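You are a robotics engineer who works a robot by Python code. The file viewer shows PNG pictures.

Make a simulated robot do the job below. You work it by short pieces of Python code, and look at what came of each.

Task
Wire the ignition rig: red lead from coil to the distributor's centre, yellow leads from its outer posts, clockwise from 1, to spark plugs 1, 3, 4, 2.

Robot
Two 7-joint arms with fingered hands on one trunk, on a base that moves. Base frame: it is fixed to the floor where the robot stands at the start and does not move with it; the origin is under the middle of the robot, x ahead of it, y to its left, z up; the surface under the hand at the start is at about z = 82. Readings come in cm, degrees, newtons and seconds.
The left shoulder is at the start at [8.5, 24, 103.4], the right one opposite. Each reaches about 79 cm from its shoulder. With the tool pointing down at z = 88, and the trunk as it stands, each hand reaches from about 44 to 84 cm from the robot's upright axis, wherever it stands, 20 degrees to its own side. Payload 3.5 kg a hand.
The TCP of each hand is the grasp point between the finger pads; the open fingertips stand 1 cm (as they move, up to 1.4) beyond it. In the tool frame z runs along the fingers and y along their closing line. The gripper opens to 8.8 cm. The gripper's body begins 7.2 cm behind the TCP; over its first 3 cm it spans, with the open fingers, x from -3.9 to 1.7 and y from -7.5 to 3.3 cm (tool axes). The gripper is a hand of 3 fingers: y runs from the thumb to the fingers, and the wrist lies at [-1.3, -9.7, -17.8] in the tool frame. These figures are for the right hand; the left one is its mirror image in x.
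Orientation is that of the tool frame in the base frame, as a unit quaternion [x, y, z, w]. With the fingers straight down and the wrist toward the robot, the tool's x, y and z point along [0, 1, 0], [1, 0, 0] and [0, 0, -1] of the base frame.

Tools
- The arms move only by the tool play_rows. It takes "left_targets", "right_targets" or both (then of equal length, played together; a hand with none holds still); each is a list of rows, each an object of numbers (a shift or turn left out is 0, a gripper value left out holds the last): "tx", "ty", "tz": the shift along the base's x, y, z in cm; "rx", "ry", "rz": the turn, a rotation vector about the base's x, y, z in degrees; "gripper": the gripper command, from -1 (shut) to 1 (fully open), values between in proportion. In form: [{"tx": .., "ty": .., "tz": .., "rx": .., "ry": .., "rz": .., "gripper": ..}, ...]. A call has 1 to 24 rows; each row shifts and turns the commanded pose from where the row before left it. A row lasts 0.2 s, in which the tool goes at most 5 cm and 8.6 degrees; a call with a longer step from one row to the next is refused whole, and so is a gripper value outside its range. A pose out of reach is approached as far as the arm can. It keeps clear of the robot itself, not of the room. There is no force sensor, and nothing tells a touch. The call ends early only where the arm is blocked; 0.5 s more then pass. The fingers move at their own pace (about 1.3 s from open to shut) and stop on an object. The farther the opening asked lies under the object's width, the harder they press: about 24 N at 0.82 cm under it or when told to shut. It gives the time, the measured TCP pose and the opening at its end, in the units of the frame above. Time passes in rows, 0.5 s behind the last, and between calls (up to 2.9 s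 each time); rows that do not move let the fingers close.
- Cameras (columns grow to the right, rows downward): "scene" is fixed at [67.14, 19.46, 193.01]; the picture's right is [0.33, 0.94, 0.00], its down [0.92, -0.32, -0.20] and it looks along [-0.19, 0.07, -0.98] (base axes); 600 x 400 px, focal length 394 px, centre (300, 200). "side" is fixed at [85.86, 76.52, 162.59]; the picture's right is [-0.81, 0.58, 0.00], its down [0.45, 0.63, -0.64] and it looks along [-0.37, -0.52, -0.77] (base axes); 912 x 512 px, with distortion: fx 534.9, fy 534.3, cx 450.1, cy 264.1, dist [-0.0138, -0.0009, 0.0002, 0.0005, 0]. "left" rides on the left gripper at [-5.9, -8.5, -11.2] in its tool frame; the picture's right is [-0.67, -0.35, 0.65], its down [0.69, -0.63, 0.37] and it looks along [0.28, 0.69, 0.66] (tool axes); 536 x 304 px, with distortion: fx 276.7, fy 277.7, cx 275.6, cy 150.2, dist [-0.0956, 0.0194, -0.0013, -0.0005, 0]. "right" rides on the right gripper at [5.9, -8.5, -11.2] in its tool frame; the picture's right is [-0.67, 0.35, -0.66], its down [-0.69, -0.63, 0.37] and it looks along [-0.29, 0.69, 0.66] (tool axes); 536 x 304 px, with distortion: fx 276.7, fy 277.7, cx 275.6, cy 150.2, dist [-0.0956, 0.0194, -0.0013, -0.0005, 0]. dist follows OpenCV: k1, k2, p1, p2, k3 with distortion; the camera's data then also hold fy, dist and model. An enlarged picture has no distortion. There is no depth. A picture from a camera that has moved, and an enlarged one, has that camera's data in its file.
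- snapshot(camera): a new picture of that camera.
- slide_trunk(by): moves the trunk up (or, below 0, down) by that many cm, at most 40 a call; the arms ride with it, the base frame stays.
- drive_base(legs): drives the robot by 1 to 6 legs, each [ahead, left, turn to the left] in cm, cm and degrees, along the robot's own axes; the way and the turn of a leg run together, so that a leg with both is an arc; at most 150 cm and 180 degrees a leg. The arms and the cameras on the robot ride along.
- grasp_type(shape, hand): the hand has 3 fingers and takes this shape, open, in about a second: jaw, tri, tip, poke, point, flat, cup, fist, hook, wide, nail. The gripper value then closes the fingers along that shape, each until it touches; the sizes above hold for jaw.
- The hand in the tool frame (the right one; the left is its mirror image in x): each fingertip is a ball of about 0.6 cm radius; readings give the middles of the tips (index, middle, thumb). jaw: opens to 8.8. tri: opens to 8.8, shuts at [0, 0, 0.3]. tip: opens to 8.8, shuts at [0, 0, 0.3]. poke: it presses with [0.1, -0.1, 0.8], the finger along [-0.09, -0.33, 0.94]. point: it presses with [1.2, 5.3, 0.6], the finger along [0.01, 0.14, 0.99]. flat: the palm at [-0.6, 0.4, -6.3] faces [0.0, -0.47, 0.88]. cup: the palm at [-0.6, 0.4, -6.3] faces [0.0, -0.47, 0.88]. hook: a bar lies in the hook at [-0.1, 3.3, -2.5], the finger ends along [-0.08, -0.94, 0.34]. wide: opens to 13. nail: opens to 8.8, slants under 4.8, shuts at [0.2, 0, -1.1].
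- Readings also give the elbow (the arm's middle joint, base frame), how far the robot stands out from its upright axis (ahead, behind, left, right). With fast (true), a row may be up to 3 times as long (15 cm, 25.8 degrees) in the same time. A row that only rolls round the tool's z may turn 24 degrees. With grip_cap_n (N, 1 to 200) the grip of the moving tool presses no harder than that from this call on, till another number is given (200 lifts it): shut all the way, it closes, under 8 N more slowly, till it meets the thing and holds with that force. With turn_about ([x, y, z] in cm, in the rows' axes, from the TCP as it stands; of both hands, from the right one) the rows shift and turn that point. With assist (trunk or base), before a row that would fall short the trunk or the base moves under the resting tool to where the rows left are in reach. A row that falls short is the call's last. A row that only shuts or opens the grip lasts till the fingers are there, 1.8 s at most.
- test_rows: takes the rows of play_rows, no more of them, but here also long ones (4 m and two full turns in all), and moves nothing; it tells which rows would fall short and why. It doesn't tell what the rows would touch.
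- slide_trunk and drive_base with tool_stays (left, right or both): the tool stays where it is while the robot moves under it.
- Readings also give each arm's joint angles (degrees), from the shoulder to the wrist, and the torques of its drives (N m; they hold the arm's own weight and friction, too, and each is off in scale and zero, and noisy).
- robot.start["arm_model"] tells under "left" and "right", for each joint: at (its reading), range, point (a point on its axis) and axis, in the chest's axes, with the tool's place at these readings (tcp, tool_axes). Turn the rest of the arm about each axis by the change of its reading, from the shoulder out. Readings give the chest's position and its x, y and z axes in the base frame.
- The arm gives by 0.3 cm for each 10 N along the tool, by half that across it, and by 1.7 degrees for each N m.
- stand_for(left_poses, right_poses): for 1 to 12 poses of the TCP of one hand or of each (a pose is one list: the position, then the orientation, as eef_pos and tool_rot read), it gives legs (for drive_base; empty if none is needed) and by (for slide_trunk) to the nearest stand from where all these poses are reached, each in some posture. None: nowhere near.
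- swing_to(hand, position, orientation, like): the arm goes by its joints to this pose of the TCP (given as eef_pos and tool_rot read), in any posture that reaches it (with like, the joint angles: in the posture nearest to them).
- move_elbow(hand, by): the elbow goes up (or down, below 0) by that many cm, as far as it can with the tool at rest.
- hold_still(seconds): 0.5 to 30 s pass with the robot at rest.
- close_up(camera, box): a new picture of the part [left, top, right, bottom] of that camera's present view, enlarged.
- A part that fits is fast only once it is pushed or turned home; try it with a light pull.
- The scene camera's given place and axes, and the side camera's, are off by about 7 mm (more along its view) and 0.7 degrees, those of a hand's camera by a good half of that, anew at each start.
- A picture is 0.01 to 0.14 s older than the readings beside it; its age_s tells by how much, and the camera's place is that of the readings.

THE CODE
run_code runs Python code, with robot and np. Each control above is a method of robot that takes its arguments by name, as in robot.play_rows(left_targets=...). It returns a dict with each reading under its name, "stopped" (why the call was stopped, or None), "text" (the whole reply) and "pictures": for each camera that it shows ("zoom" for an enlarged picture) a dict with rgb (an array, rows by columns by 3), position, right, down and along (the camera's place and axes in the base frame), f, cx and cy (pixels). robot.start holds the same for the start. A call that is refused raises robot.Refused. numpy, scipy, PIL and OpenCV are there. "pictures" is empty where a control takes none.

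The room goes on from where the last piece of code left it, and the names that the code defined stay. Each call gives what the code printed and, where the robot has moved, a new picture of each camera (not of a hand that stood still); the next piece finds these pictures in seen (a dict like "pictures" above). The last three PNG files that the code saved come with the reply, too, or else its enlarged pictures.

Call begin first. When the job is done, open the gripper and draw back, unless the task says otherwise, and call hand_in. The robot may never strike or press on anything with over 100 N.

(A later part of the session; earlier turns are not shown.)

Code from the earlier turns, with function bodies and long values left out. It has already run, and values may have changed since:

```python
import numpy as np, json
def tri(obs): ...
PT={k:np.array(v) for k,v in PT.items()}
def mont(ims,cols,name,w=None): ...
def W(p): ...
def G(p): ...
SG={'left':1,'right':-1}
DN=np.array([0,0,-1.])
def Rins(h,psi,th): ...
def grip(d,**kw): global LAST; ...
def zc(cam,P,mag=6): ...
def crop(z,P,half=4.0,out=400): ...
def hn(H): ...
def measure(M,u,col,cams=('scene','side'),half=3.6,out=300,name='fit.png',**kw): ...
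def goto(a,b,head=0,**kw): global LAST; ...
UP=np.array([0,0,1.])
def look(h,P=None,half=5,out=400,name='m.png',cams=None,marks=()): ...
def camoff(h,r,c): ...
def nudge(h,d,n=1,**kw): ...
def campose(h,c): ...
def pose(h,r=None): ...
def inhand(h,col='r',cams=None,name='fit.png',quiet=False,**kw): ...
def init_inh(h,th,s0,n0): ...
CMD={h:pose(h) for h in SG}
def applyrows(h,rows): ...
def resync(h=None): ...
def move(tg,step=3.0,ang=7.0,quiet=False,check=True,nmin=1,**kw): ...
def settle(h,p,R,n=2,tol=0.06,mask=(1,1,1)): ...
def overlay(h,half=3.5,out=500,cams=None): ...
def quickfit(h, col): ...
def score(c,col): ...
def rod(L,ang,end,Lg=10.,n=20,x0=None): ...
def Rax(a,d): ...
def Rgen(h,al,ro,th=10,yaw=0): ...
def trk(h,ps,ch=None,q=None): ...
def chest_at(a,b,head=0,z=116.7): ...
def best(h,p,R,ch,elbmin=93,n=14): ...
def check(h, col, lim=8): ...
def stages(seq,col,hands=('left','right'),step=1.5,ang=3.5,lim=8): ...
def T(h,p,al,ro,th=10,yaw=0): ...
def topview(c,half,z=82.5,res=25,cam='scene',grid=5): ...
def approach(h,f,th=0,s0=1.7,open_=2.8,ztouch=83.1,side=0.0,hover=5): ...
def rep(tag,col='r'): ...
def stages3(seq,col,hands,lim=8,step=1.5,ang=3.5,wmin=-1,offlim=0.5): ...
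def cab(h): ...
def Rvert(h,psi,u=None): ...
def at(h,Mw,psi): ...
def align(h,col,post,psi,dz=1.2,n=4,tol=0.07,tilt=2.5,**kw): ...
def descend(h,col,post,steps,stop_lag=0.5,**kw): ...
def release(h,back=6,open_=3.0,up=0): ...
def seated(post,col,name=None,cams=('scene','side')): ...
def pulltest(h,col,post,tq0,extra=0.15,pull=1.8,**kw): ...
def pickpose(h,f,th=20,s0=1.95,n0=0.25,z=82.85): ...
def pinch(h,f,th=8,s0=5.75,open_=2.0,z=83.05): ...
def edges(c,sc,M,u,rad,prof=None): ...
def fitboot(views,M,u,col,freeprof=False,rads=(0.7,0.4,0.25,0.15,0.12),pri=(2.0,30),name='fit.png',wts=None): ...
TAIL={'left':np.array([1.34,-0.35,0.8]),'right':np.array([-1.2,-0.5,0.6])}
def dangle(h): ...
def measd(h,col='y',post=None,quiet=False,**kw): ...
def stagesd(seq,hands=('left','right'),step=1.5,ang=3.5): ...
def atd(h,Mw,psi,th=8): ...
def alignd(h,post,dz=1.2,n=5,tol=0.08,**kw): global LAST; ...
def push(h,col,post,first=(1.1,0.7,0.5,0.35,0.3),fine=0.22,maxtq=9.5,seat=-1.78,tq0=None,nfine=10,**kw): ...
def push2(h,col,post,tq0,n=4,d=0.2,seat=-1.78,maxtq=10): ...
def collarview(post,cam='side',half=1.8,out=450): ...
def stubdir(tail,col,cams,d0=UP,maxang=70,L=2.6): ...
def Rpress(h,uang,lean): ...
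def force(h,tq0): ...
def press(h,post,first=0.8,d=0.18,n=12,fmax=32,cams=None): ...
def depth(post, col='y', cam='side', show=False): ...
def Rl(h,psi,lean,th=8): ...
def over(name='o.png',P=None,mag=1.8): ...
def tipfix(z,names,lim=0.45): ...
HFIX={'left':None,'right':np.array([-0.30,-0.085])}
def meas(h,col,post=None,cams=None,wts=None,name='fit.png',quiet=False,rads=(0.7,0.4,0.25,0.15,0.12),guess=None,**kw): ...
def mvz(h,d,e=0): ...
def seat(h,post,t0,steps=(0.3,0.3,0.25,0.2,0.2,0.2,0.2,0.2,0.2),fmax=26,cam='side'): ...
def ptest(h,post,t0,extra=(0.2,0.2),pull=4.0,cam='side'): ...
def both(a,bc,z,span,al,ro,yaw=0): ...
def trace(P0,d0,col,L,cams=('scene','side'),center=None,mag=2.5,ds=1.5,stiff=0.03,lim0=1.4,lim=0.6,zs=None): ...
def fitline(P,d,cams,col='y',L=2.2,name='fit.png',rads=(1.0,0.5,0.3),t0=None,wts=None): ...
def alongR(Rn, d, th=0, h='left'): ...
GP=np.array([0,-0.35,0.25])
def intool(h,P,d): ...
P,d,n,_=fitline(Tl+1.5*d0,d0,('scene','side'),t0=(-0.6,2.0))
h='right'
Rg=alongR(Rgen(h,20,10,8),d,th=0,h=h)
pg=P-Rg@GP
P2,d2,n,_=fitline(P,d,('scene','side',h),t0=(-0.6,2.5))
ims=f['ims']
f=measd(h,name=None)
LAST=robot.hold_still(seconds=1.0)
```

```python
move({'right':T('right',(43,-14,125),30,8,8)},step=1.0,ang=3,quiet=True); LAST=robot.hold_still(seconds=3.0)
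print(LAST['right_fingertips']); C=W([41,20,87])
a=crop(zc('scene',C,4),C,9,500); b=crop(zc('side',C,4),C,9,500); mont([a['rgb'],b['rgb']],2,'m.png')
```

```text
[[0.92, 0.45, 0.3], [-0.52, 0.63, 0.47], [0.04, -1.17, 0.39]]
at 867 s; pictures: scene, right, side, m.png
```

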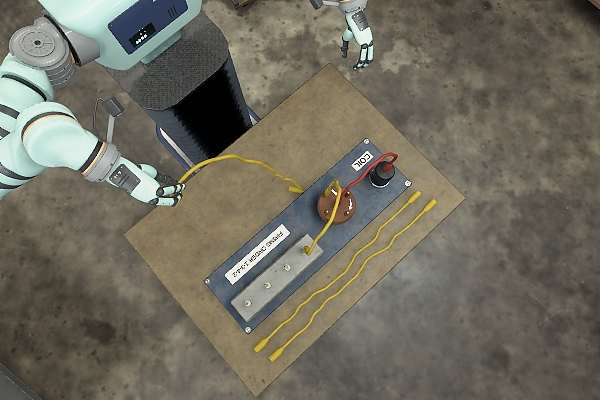

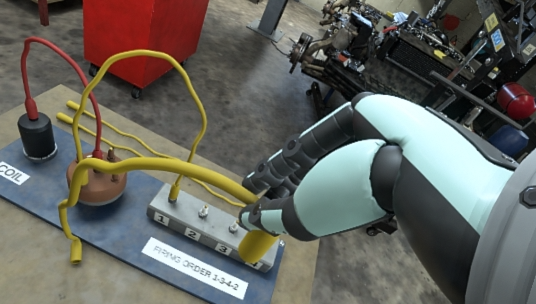

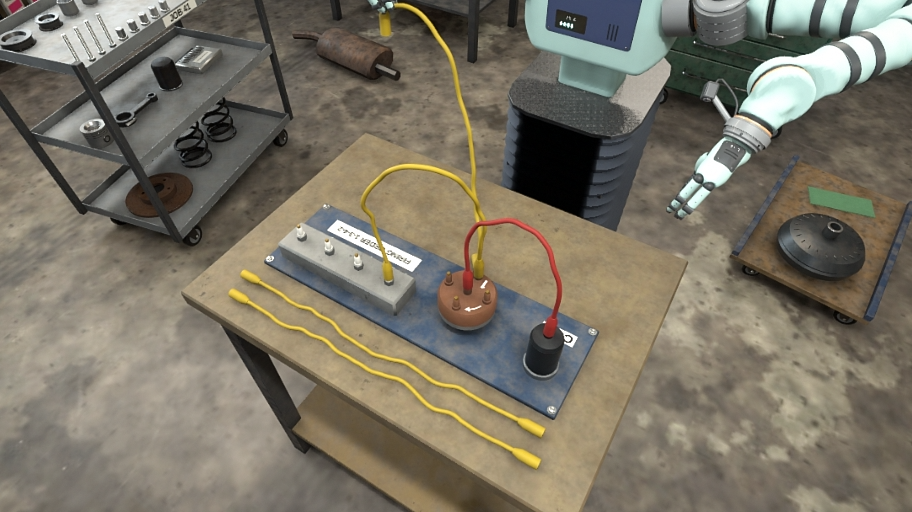

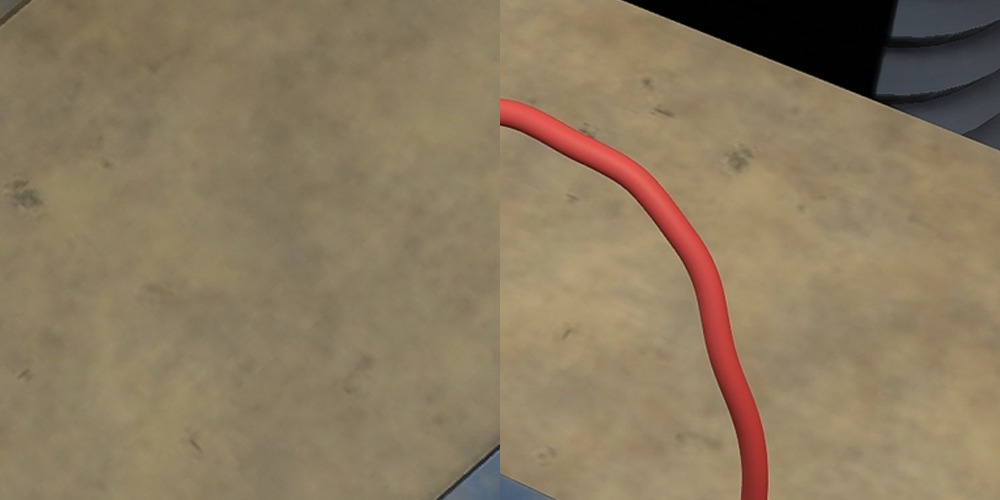

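```python
t1=T('right',(39,-12,134),45,12,8); trk('right',[t1])
move({'right':t1},step=0.8,ang=2,quiet=True); LAST=robot.hold_still(seconds=4.0)
print(LAST['right_fingertips']); C=W([45,11,92])
a=crop(zc('scene',C,4),C,9,500); b=crop(zc('side',C,4),C,9,500); mont([a['rgb'],b['rgb']],2,'m.png')
```

```text
[ 39. -12. 134.] [ 94.  80. -31. 111. 119. -95. 109.] step 3 marg 32 elb [ 16. -42. 128.] wr [ 26. -22. 146.]
[[0.92, 0.45, 0.3], [-0.52, 0.63, 0.47], [0.04, -1.17, 0.39]]
at 875 s; pictures: scene, right, side, m.png
```

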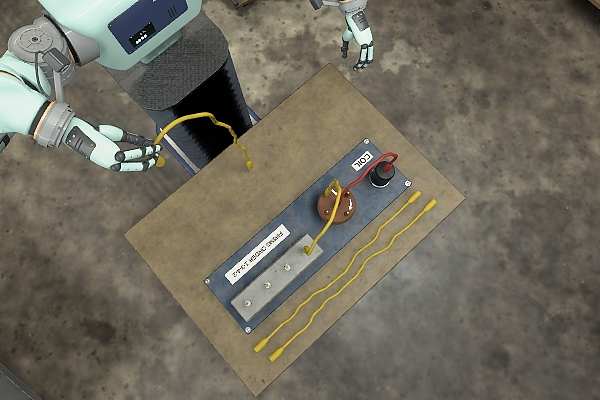

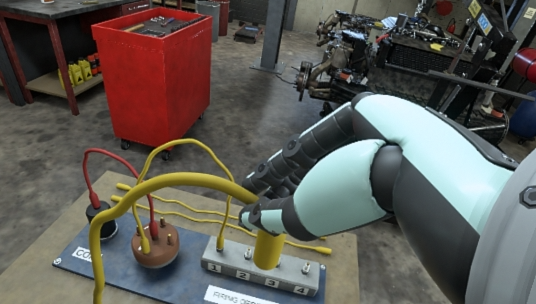

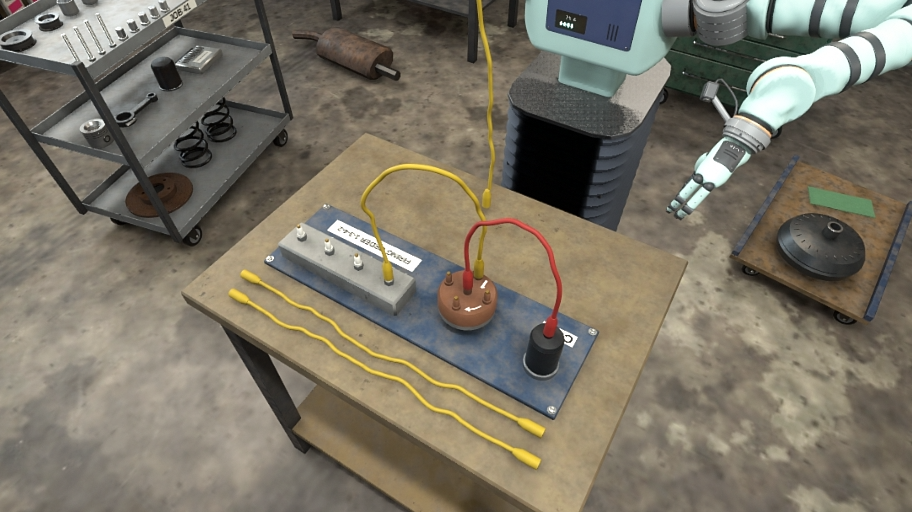

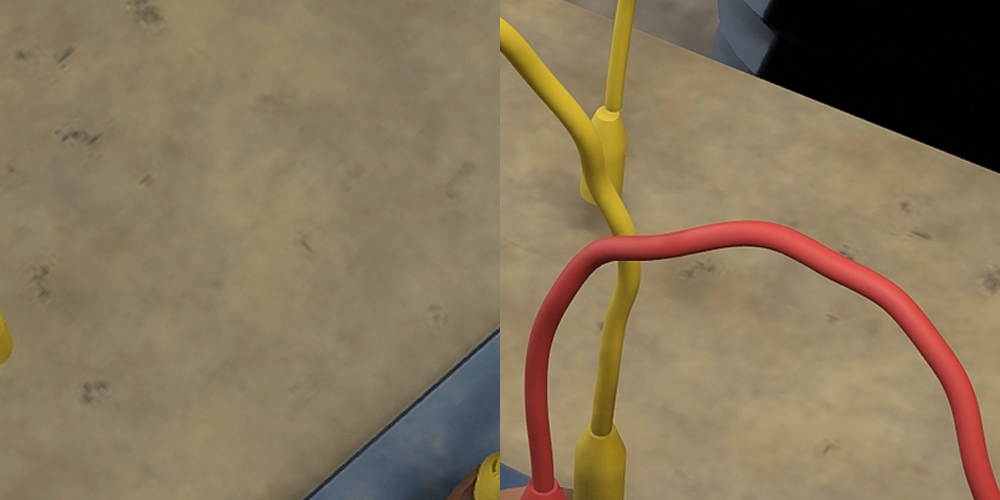

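```python
t1=T('right',(42,-3,135),45,12,8); trk('right',[t1])
move({'right':t1},step=0.4,ang=2,quiet=True)
def yblob(cam,C,half=8,out=300): return crop(zc(cam,C,4),C,half,out)
C=W([43,12,92]); ims=[]
for k in range(6):
    LAST=robot.hold_still(seconds=1.3 if k else 5); ims.append(yblob('scene',C)['rgb']); 
ims+= [yblob('side',C)['rgb']]
mont(ims,4,'m.png'); print(LAST['right_fingertips'])
```

```text
[ 42.  -3. 135.] [105.  64. -41. 104. 110. -99. 118.] step 4 marg 32 elb [ 22. -35. 130.] wr [ 29. -13. 147.]
[[0.92, 0.45, 0.3], [-0.52, 0.63, 0.47], [0.04, -1.17, 0.39]]
at 895 s; pictures: scene, right, side, m.png
```

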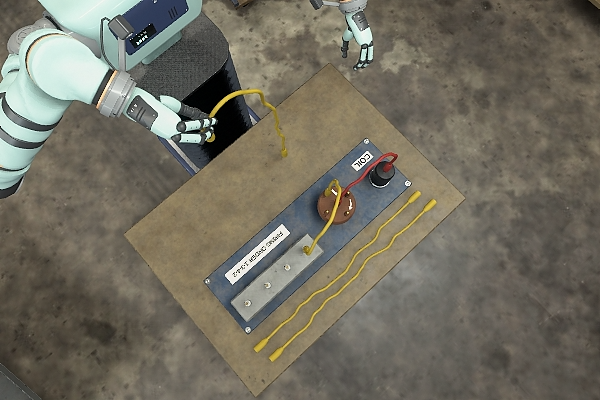

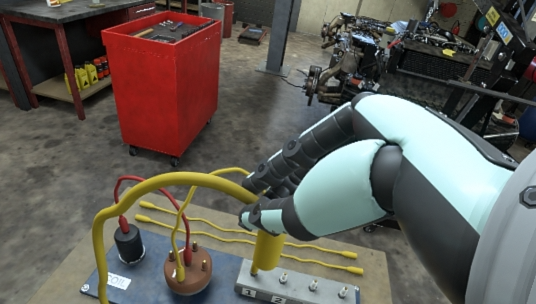

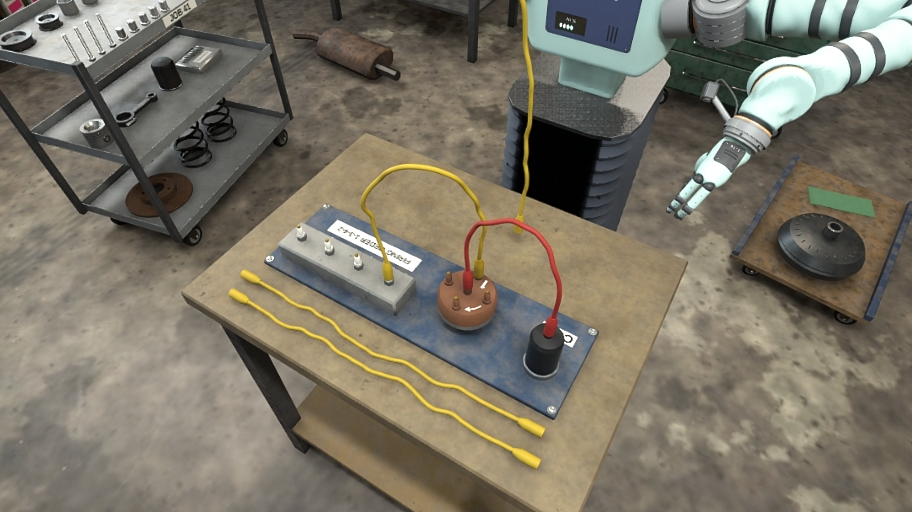

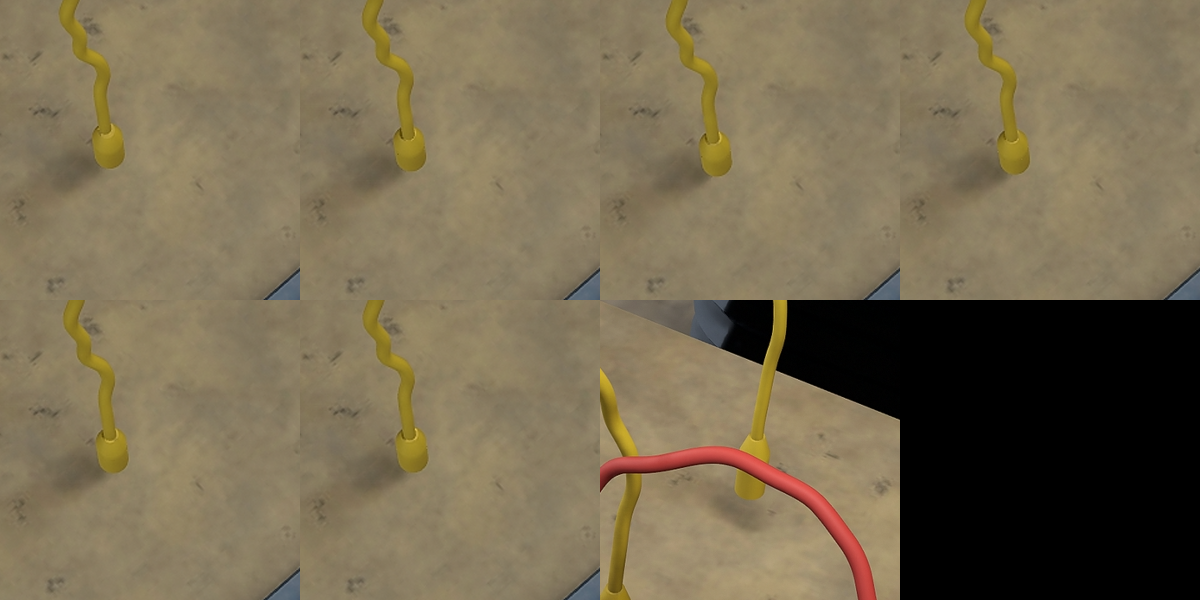

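```python
t1=T('right',(43,-2,139.5),45,12,8); trk('right',[t1]); move({'right':t1},step=0.25,quiet=True); LAST=robot.hold_still(seconds=8)
C=W([43,12,95]); a=yblob('scene',C,8,400); b=yblob('side',C,8,400); mont([a['rgb'],b['rgb']],2,'m.png')
```

```text
[ 43.  -2. 140.] [ 112.   59.  -43.   93.  113. -103.  115.] step 5 marg 40 elb [ 23. -32. 132.] wr [ 30. -12. 151.]
at 908 s; pictures: scene, right, side, m.png
```

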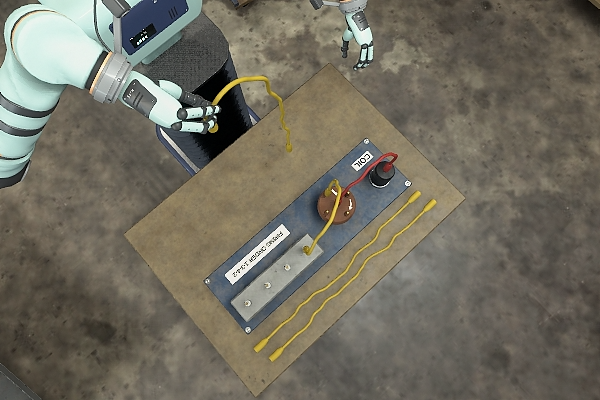

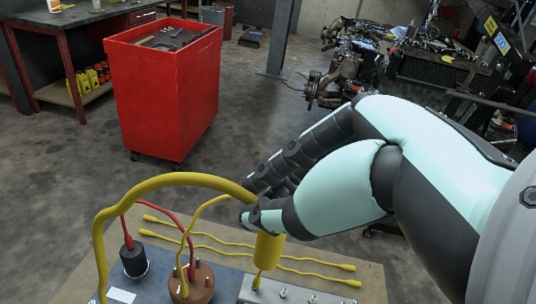

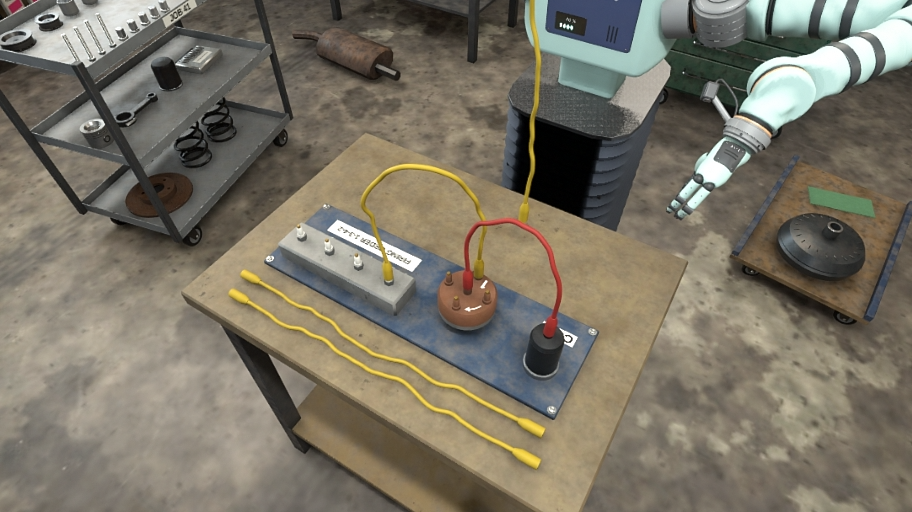

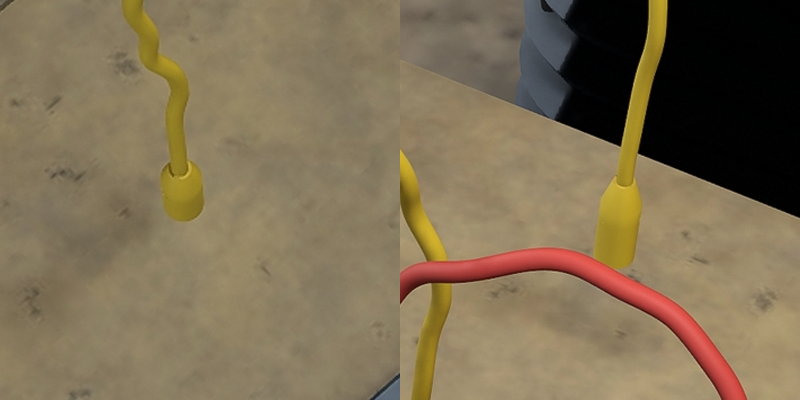

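```python
Tl,r=tri([(a,(179,171)),(b,(225,182))]); print(G(Tl),r)
fb=measure(Tl+4.2*DN,DN,'y',name=None); Tl=fb['M']-4.2*fb['u']; print(G(fb['M']),G(fb['u']),fb['st'],'tail',G(Tl))
P,d,n,_=fitline(Tl+1.5*UP,UP,('scene','side'),t0=(-0.8,2.0)); print(G(P),G(d),n)
h='left'
for psi in(-60,-70,-80):
    Rg=alongR(Rins(h,psi,0),d,th=3,h=h); pg=P-Rg@GP; print(psi,G(Rg.T)[2])
    trk(h,[T(h,(42,26,102),60,15,8),(pg-5*Rg[:,2],Rg),(pg,Rg)])
```

```text
[41.43 12.28 94.81] [0.07 0.07]
[41.45 12.33 90.7 ] [ 0. -0. -1.] [(65, 67), (80, 86)] tail [41.43 12.33 94.9 ]
[41.4  12.32 96.4 ] [-0.04  0.02  1.  ] [22, 23]
-60 [ 0.5  -0.87 -0.02]
   [ 42.  26. 102.] [ 46.  88. -51. 126.  33. -25. 128.] step 12 marg 16 elb [  8.  58. 117.] wr [ 28.  38. 110.]
   [39. 17. 97.] [  6.  34. -27. 124. -16. -26. 146.] step 10 marg 15 elb [-1. 45. 91.] wr [22. 28. 95.]
   [42. 13. 96.] [ 12.  27. -30. 119. -15. -30. 142.] step 3 marg 19 elb [ 3. 41. 89.] wr [24. 23. 95.]
-70 [ 0.34 -0.94 -0.02]
   [ 42.  26. 102.] [ 46.  88. -51. 126.  33. -25. 128.] step 12 marg 16 elb [  8.  58. 117.] wr [ 28.  38. 110.]
   [40. 17. 97.] [ 11.  43. -27. 119.  -4. -14. 137.] step 9 marg 17 elb [ 2. 48. 93.] wr [25. 31. 95.]
   [42. 13. 96.] [ 16.  35. -31. 116.  -4. -19. 135.] step 3 marg 24 elb [ 5. 45. 92.] wr [26. 26. 95.]
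-80 [ 0.18 -0.98 -0.03]
   [ 42.  26. 102.] [ 46.  88. -51. 126.  33. -25. 128.] step 12 marg 16 elb [  8.  58. 117.] wr [ 28.  38. 110.]
   [41. 18. 97.] [ 19.  52. -33. 113.   7.  -0. 129.] step 7 marg 17 elb [ 6. 51. 97.] wr [28. 33. 95.]
   [42. 13. 96.] [ 23.  44. -36. 111.   7.  -7. 128.] step 4 marg 31 elb [ 8. 48. 95.] wr [29. 28. 95.]
at 908 s; pictures: fit.png
```

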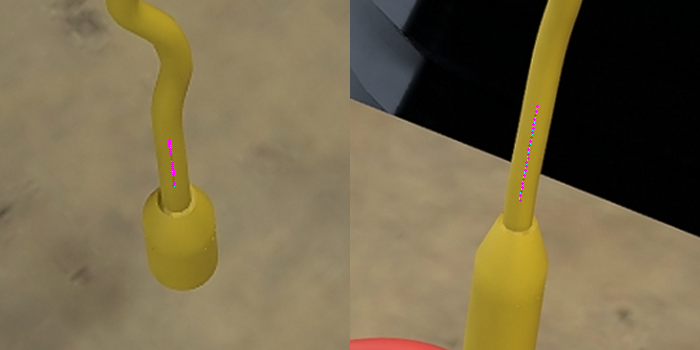

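```python
Rg=alongR(Rins(h,-70,0),d,th=5,h=h); pg=P-Rg@GP
grip({h:2.6})
move({h:T(h,(42,27,102),60,15,8)},quiet=True)
move({h:(pg-5*Rg[:,2],Rg)},quiet=True); settle(h,pg-5*Rg[:,2],Rg)
move({h:(CMD[h][0]+5*Rg[:,2],CMD[h][1])},step=1.0,quiet=True); print(settle(h,pg,Rg))
P2,d2,n,_=fitline(P,d,('scene','side',h),t0=(-0.8,3)); print(G(P2),n,intool(h,P2,d2)); print(pose(h)[1].T@(Tl-pose(h)[0]))
```

```text
left w 2.49 [[-0.62, 1.89, 0.38], [0.73, 1.86, 0.37], [-0.04, -2.04, 0.36]]
[ 0.11 -0.02  0.16]
[41.38 12.22 96.4 ] [23, 22, 13] (array([ 0.  , -0.5 ,  0.28]), array([ 1.  , -0.  ,  0.09]))
[ 1.66 -0.46  0.29]
at 918 s; pictures: scene, left, side, fit.png
```

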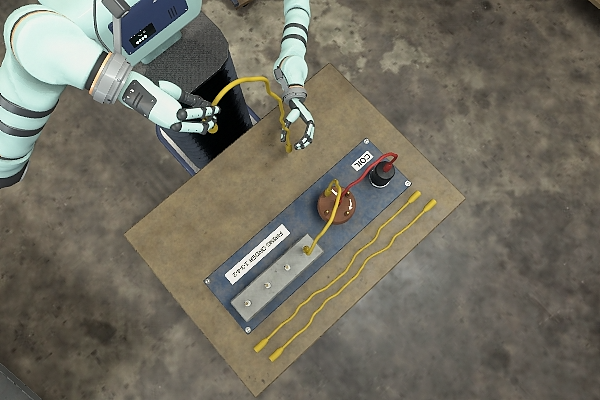

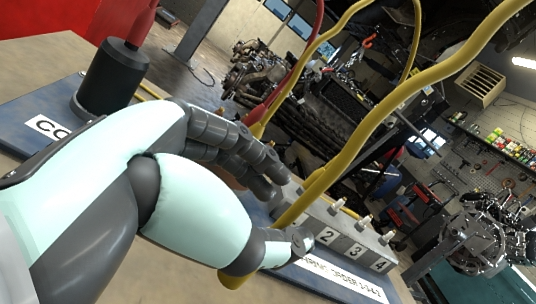

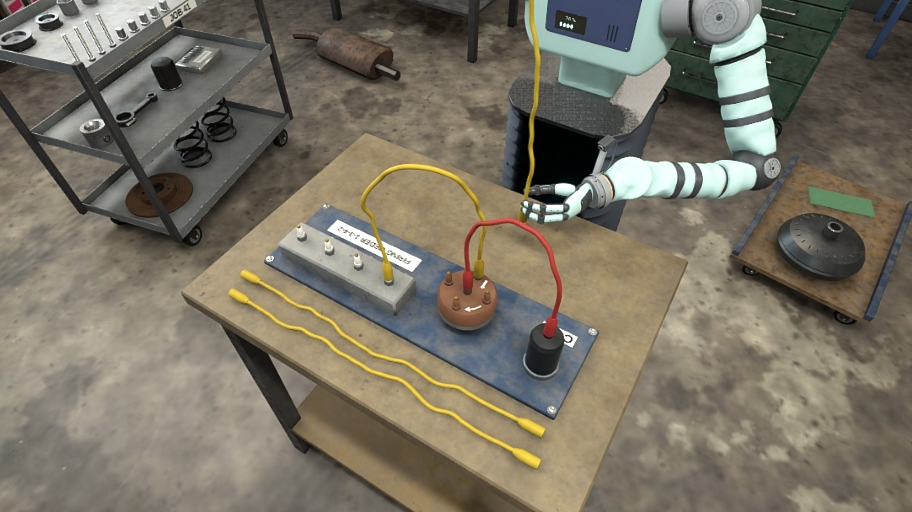

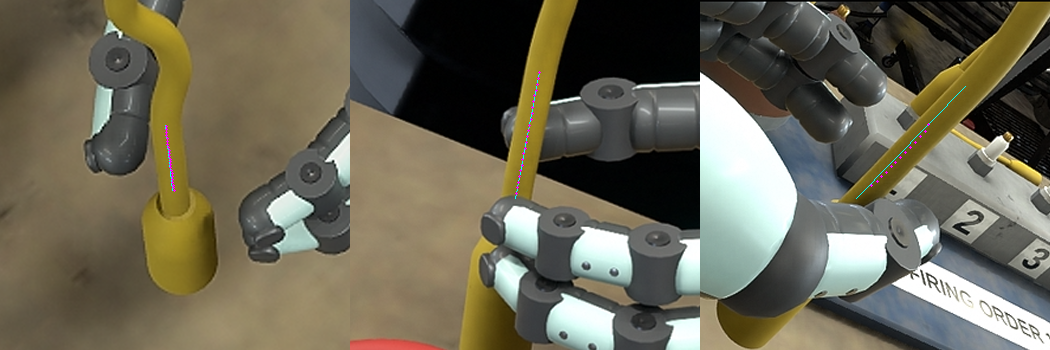

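```python
move({h:(CMD[h][0]+0.12*Rg[:,2]-0.15*UP,CMD[h][1])},quiet=True,check=False)
grip({h:0},grip_cap_n=10); LAST=robot.hold_still(seconds=0.5)
TAIL[h]=np.array([1.5,-0.45,0.3]); f=measd(h)
S3=[{'left':(W([43,15,99]),Rl('left',-68,3,6)),'right':T('right',(43,-9,127),55,18,8)},
    {'left':(W([46,18,102]),Rl('left',-64,6,7)),'right':T('right',(44,-12,115),72,28,8)},
    {'left':(W([50,20,104]),Rl('left',-60,8)),'right':(W([45,-10,106]),Rl('right',50,10))}]
for hh in SG: trk(hh,[s[hh] for s in S3])
```

```text
left w 0.0 [[-0.78, 0.34, 0.37], [0.71, 0.39, 0.52], [-0.1, -1.26, 0.42]]
  left mouth [41.62 11.79 91.01] tilt 3.5 tail [ 1.19 -0.24  0.67] moved 0.52 [46, 34, 56] [ 18  37 -34 117  -5 -23 140] elb [ 6. 46. 93.]
   [43. 15. 99.] [ 21.  42. -31. 119.   1. -26. 140.] step 2 marg 25 elb [ 7. 48. 95.] wr [27. 28. 99.]
   [ 46.  18. 102.] [ 23.  43. -27. 117.   3. -28. 140.] step 2 marg 25 elb [ 8. 48. 96.] wr [ 29.  30. 101.]
   [ 50.  20. 104.] [ 28.  42. -25. 112.   5. -29. 138.] step 2 marg 26 elb [10. 48. 96.] wr [ 33.  31. 103.]
   [ 43.  -9. 127.] [ 79.  78. -32. 121.  93. -77. 119.] step 7 marg 22 elb [ 17. -43. 123.] wr [ 28. -20. 136.]
   [ 44. -12. 115.] [ 42.  76. -23. 133.  48. -57. 142.] step 9 marg 10 elb [ 12. -46. 113.] wr [ 27. -22. 120.]
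   [ 45. -10. 106.] [ 18.  40. -22. 128.  -6. -48. 151.] step 14 marg 9 elb [  7. -36.  94.] wr [ 26. -17. 104.]
at 924 s; pictures: scene, left, side, fit.png
```

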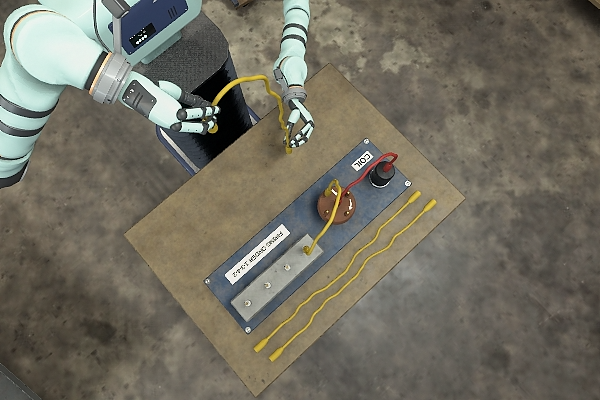

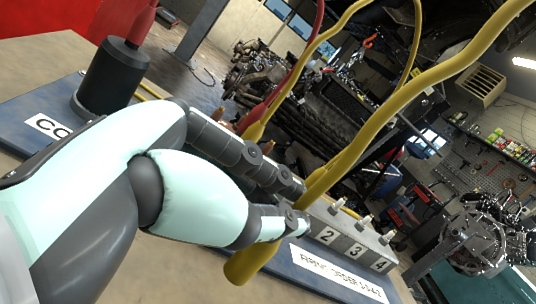

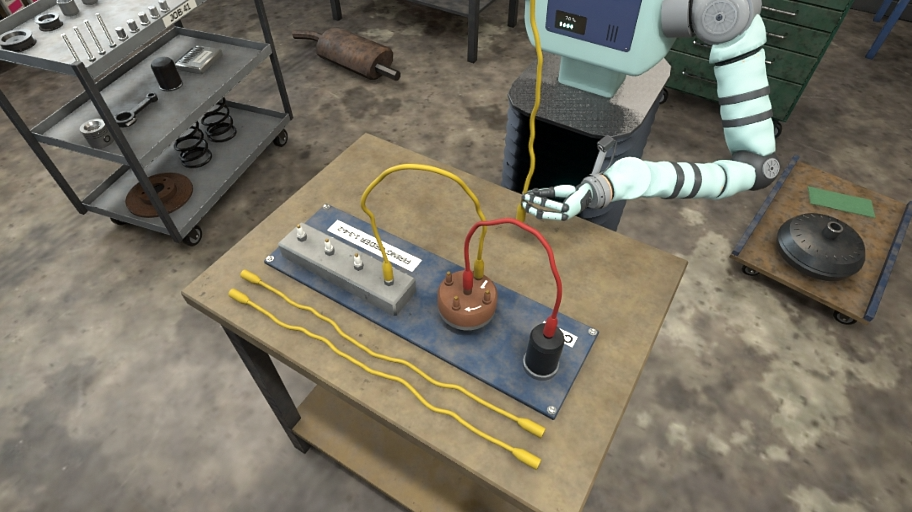

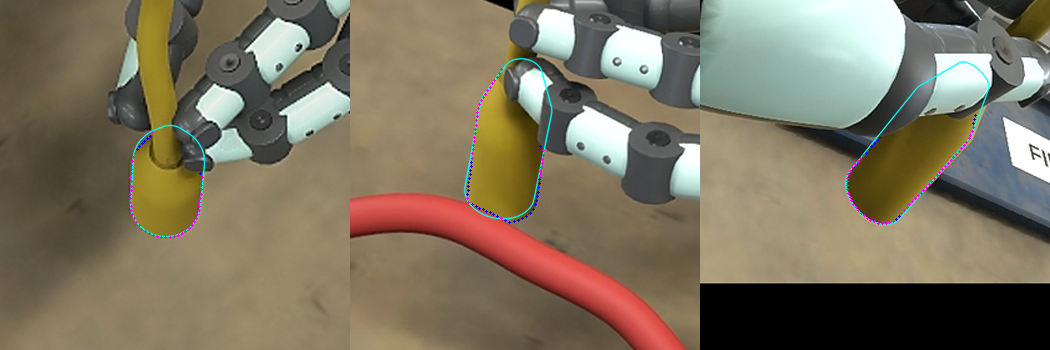

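```python
S3=[{'left':(W([43,15,99]),Rl('left',-68,3,6)),'right':T('right',(45,-10,127),55,18,8)},
    {'left':(W([47,18,102]),Rl('left',-64,6,7)),'right':T('right',(47,-14,115),72,28,8)},
    {'left':(W([51,20,103]),Rl('left',-60,8)),'right':(W([47,-11,105]),Rl('right',52,10))}]
for s in S3:
    move(s,step=1.5,ang=3.5,quiet=True); print(LAST['left_fingertips'],LAST['right_fingertips'])
LAST=robot.hold_still(seconds=1)
fs=[measd(hh,name=None) for hh in SG]; mont([i for f in fs for i in f['ims']],3,'fit.png')
```

```text
[[-0.96, 0.55, 0.43], [0.71, 0.41, 0.37], [-0.25, -0.96, 0.37]] [[0.92, 0.45, 0.3], [-0.52, 0.63, 0.47], [0.04, -1.17, 0.39]]
[[-0.96, 0.55, 0.43], [0.71, 0.41, 0.37], [-0.25, -0.96, 0.37]] [[0.92, 0.45, 0.3], [-0.52, 0.63, 0.47], [0.04, -1.17, 0.39]]
[[-0.96, 0.55, 0.43], [0.67, 0.47, 0.39], [-0.25, -0.96, 0.37]] [[0.92, 0.45, 0.3], [-0.52, 0.63, 0.47], [0.04, -1.17, 0.39]]
  left mouth [51.33 19.48 97.7 ] tilt 0.5 tail [ 1.37 -0.26  0.86] moved 0.26 [58, 55, 30] [ 30  43 -27 109   1 -27 143] elb [11. 48. 97.]
  right mouth [ 46.98 -10.92  99.43] tilt 2.4 tail [-1.42 -0.23  0.5 ] moved 0.18 [29, 90, 26] [ 16  34 -15 123   1 -38 135] elb [  6. -34.  92.]
at 936 s; pictures: scene, right, left, side, fit.png
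```

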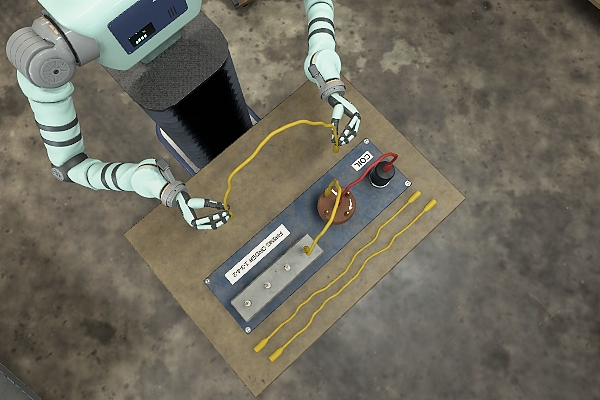

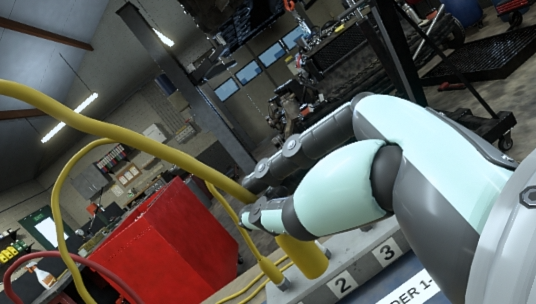

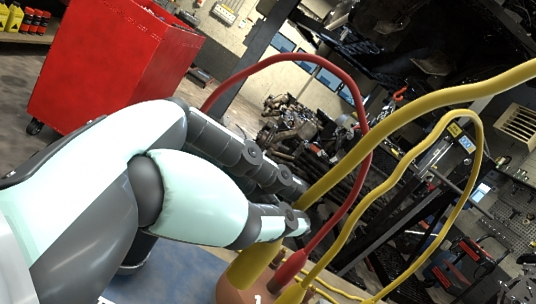

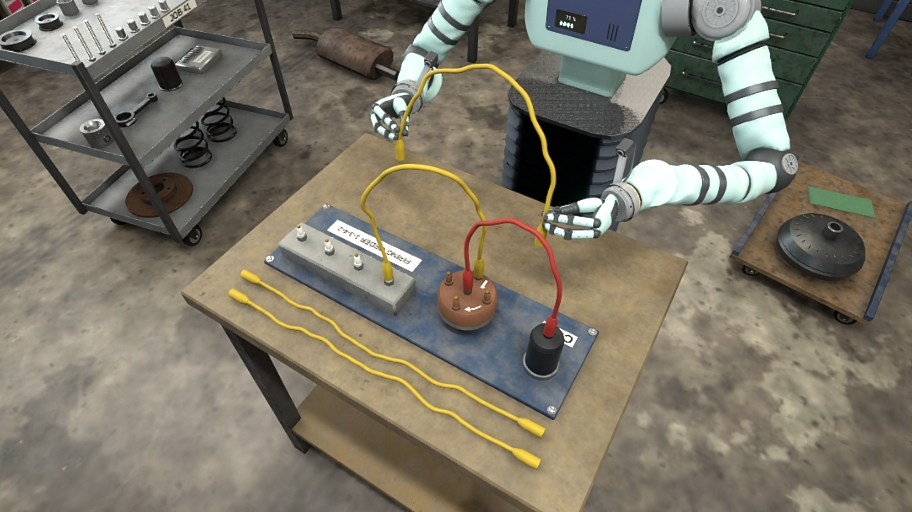

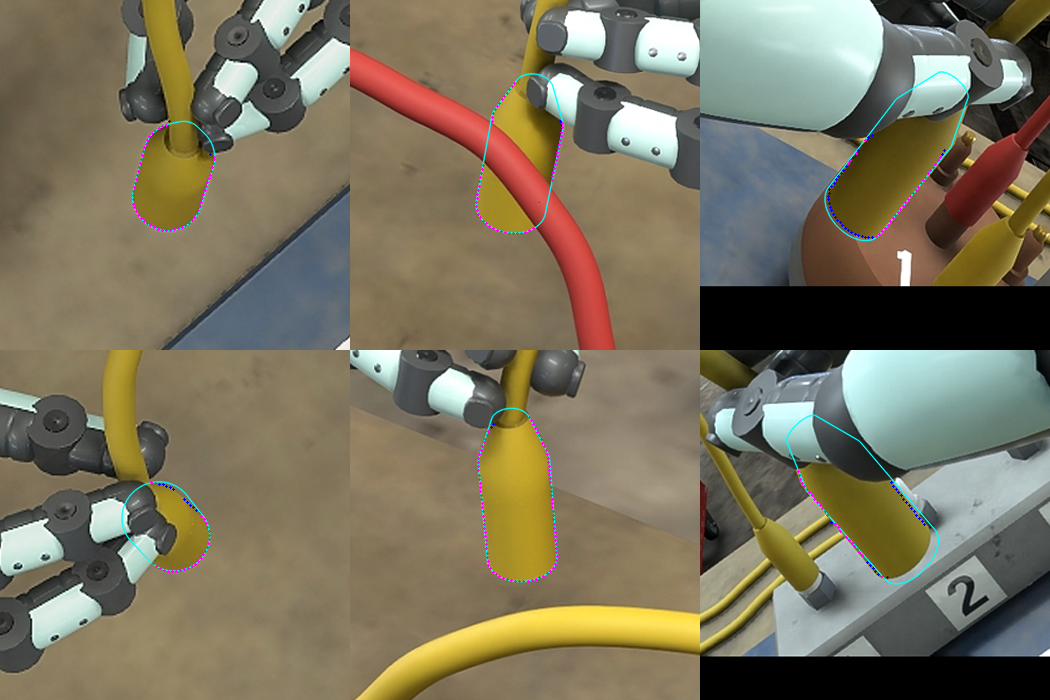

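```python
h='left'
RB=Rl('left',-53,12); pB=PT['B']+1.4*UP+4.2*UP-RB@TAIL['left']
s1={'left':(pB+1.0*UP+W([-3,2,0]),RB),'right':(W([46,-8,103]),Rl('right',50,22))}
for hh in SG: trk(hh,[s1[hh]])
move(s1,step=1.0,ang=2.5,quiet=True)
move({h:(pB+0.3*UP,RB)},step=0.6,quiet=True); LAST=robot.hold_still(seconds=1)
f=measd(h,'y','B'); print(HFIX,LAST['left_fingertips']); over(P=W([58,10,98]),mag=2.6)
```

```text
[ 58.  18. 101.] [ 33.  23. -20.  90. -16. -18. 137.] step 6 marg 30 elb [14. 39. 93.] wr [39. 27. 98.]
   [ 46.  -8. 103.] [ 11.  15. -13. 116. -27. -16. 129.] step 14 marg 21 elb [  3. -26.  88.] wr [ 28. -15.  97.]
  left mouth [0.07 0.14 1.96] tilt 1.3 tail [ 1.25 -0.29  0.91] moved 0.14 [26, 67, 69] [ 38  19 -19  81 -19 -15 136] elb [16. 36. 94.]
{'left': array([-0.07, -0.03]), 'right': None} [[-0.96, 0.55, 0.43], [0.66, 0.32, 0.38], [-0.25, -0.96, 0.37]]
(400, 600, 3) (514, 912, 3)
at 944 s; pictures: scene, right, left, side, fit.png, o.png
```

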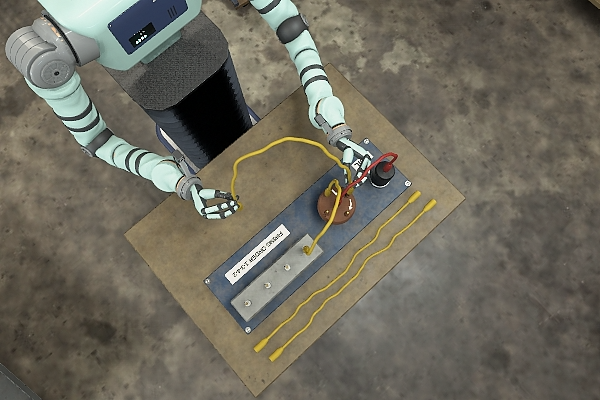

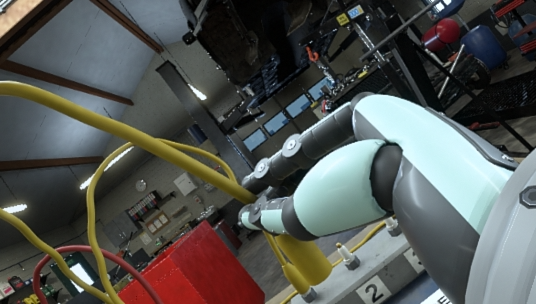

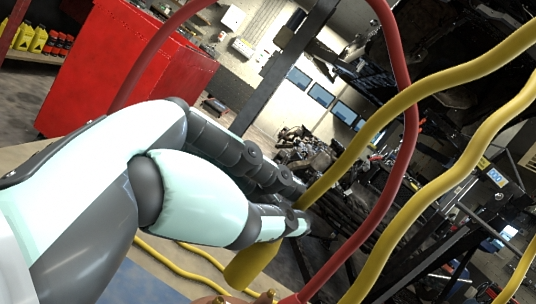

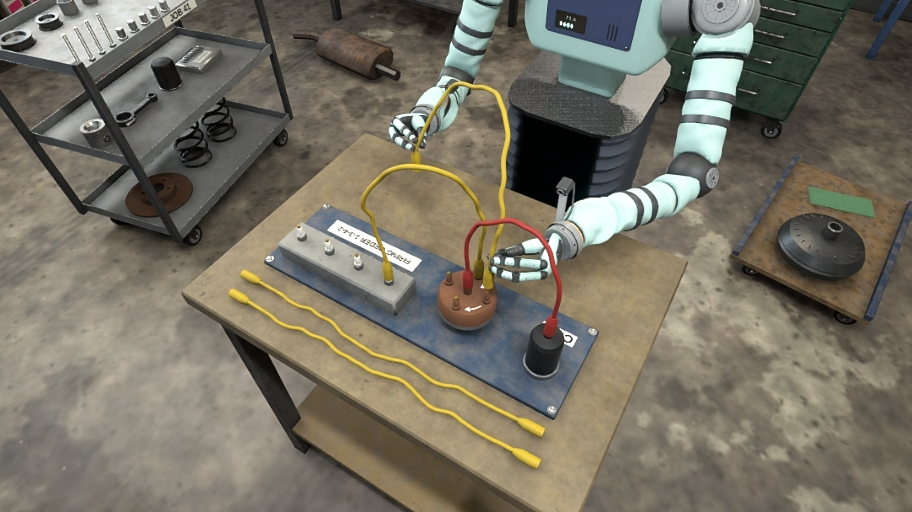

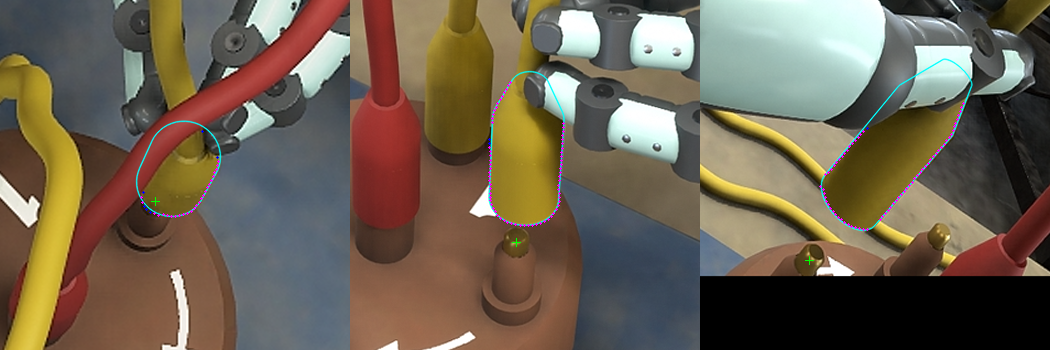

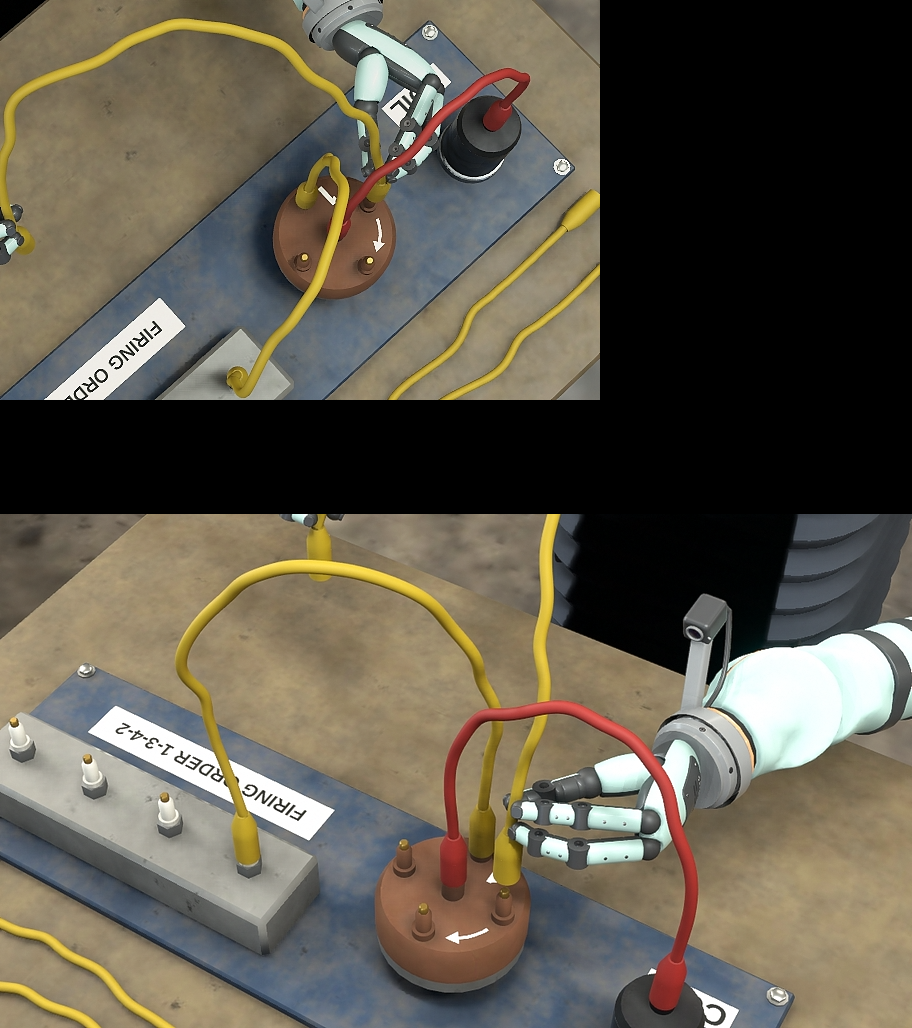

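```python
print(alignd(h,'B',dz=1.0,n=4,tol=0.09))
ok,tq0=push(h,'y','B',first=(0.8,0.45,0.35),nfine=0,rads=(0.4,0.25,0.15,0.12))
```

```text
left mouth [0.04 0.01 1.96] tilt 0.5 tail [ 1.24 -0.31  0.89] moved 0.03 [30, 62, 64] [ 38  19 -19  81 -19 -15 136] elb [16. 36. 94.]
  left mouth [0.04 0.22 1.16] tilt 0.2 tail [ 1.19 -0.36  0.84] moved 0.09 [33, 68, 41] [ 38  18 -19  80 -20 -14 135] elb [16. 35. 93.]
  left mouth [-0.04  0.09  0.95] tilt 1.9 tail [ 1.46 -0.43  0.78] moved 0.28 [25, 68, 29] [ 38  18 -18  80 -21 -14 135] elb [16. 35. 93.]
  left mouth [ 0.14 -0.11  1.05] tilt 6.6 tail [ 1.35 -0.58  0.68] moved 0.21 [27, 33, 22] [ 38  17 -18  79 -21 -14 135] elb [16. 35. 94.]
poor fit
False
  cmd 0.80 mouth [0.17 0.03 0.37] u [-0.    0.02] lag -0.06 tail [ 1.17 -0.4   0.82] dtq 0.2 [32, 71, 28]
  cmd 1.25 mouth [ 0.1  -0.05 -0.07] u [0.02 0.01] lag 0.01 tail [ 1.24 -0.36  0.78] dtq -0.2 [34, 71, 18]
  cmd 1.60 mouth [ 0.05  0.02 -0.46] u [0.01 0.  ] lag -0.04 tail [ 1.22 -0.38  0.87] dtq -0.0 [37, 71, 52]
at 957 s; pictures: scene, left, side, fit.png
```

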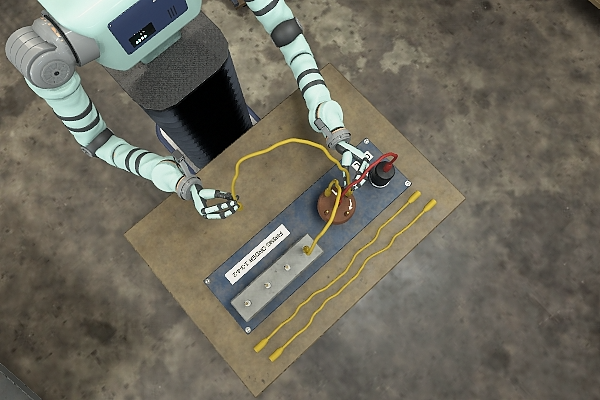

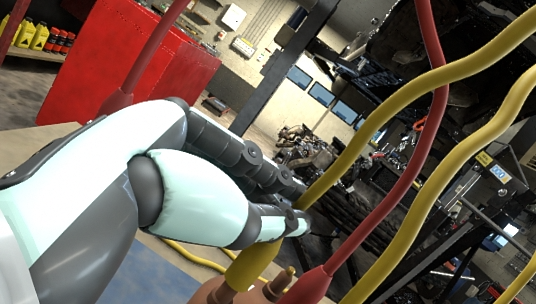

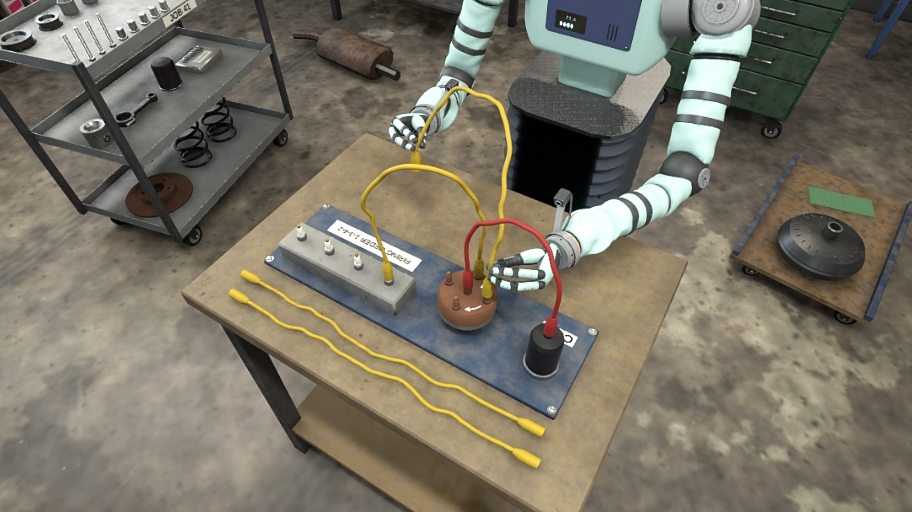

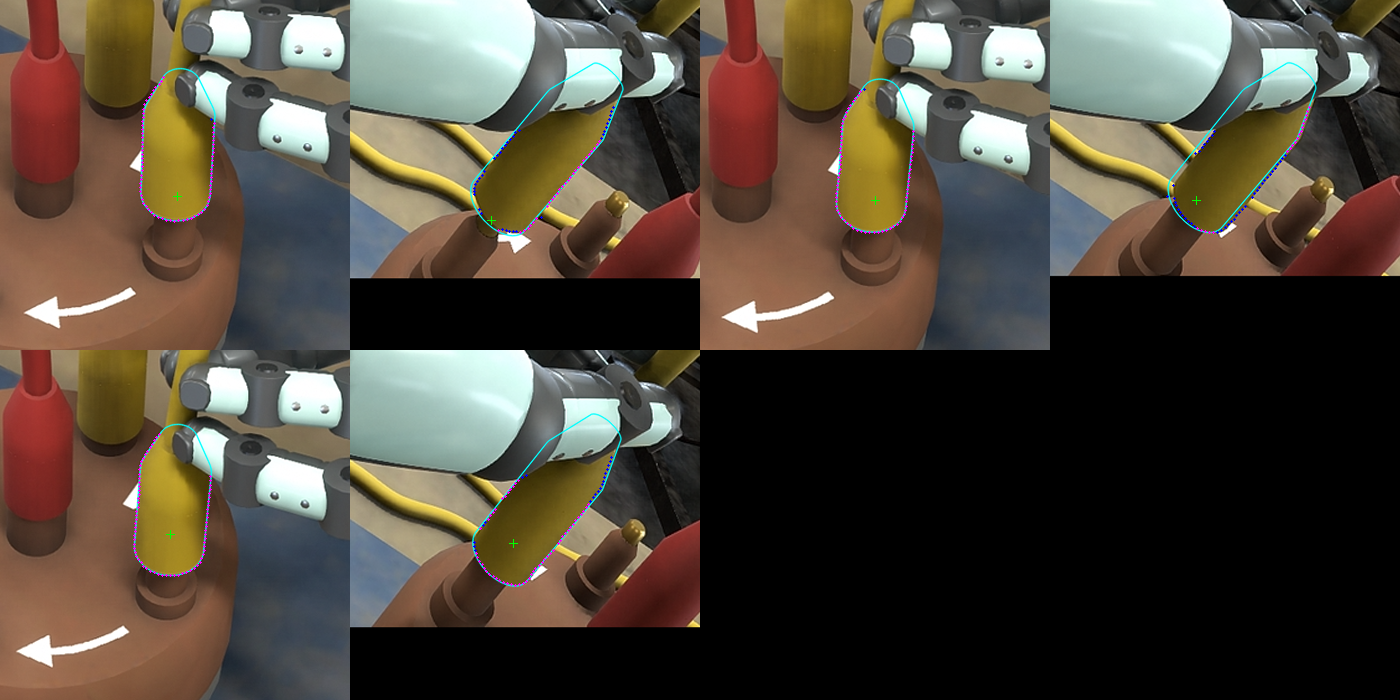

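```python
t0=list(LAST[h+'_joint torques']); mvz(h,-0.4); print(depth('B'))
grip({h:0},grip_cap_n=20); LAST=robot.hold_still(seconds=0.5)
ok=seat(h,'B',t0,steps=(0.4,0.3,0.3,0.25,0.25,0.2,0.2,0.2,0.2,0.2))
```

```text
(np.float64(-0.73), np.float64(1.43))
left w 0.0 [[-0.96, 0.55, 0.43], [0.66, 0.32, 0.38], [-0.25, -0.96, 0.37]]
  cmd -0.40 hand -0.05 depth (np.float64(-0.85), np.float64(1.43)) slip 0.03 F [ 1.  -0.2 -5.3] w 0.0
  cmd -0.70 hand -0.45 depth (np.float64(-1.28), np.float64(1.44)) slip -0.00 F [ 2.  -1.  -5.7] w 0.0
  cmd -1.00 hand -0.73 depth (np.float64(-1.38), np.float64(1.46)) slip 0.18 F [ 5.4 -2.3 -9.7] w 0.0
  cmd -1.25 hand -0.93 depth (np.float64(-1.45), np.float64(1.41)) slip 0.31 F [  8.3  -3.9 -12.1] w 0.0
  cmd -1.50 hand -1.05 depth (np.float64(-1.5), np.float64(1.49)) slip 0.38 F [  8.1  -3.8 -13.5] w 0.0
  cmd -1.70 hand -1.11 depth (np.float64(-1.53), np.float64(1.52)) slip 0.41 F [ 10.5  -5.2 -14.1] w 0.0
  cmd -1.90 hand -1.56 depth (np.float64(-1.55), np.float64(1.52)) slip 0.84 F [ 5.  -5.6 -9.8] w 0.0
at 967 s; pictures: scene, left, side, fit.png
```

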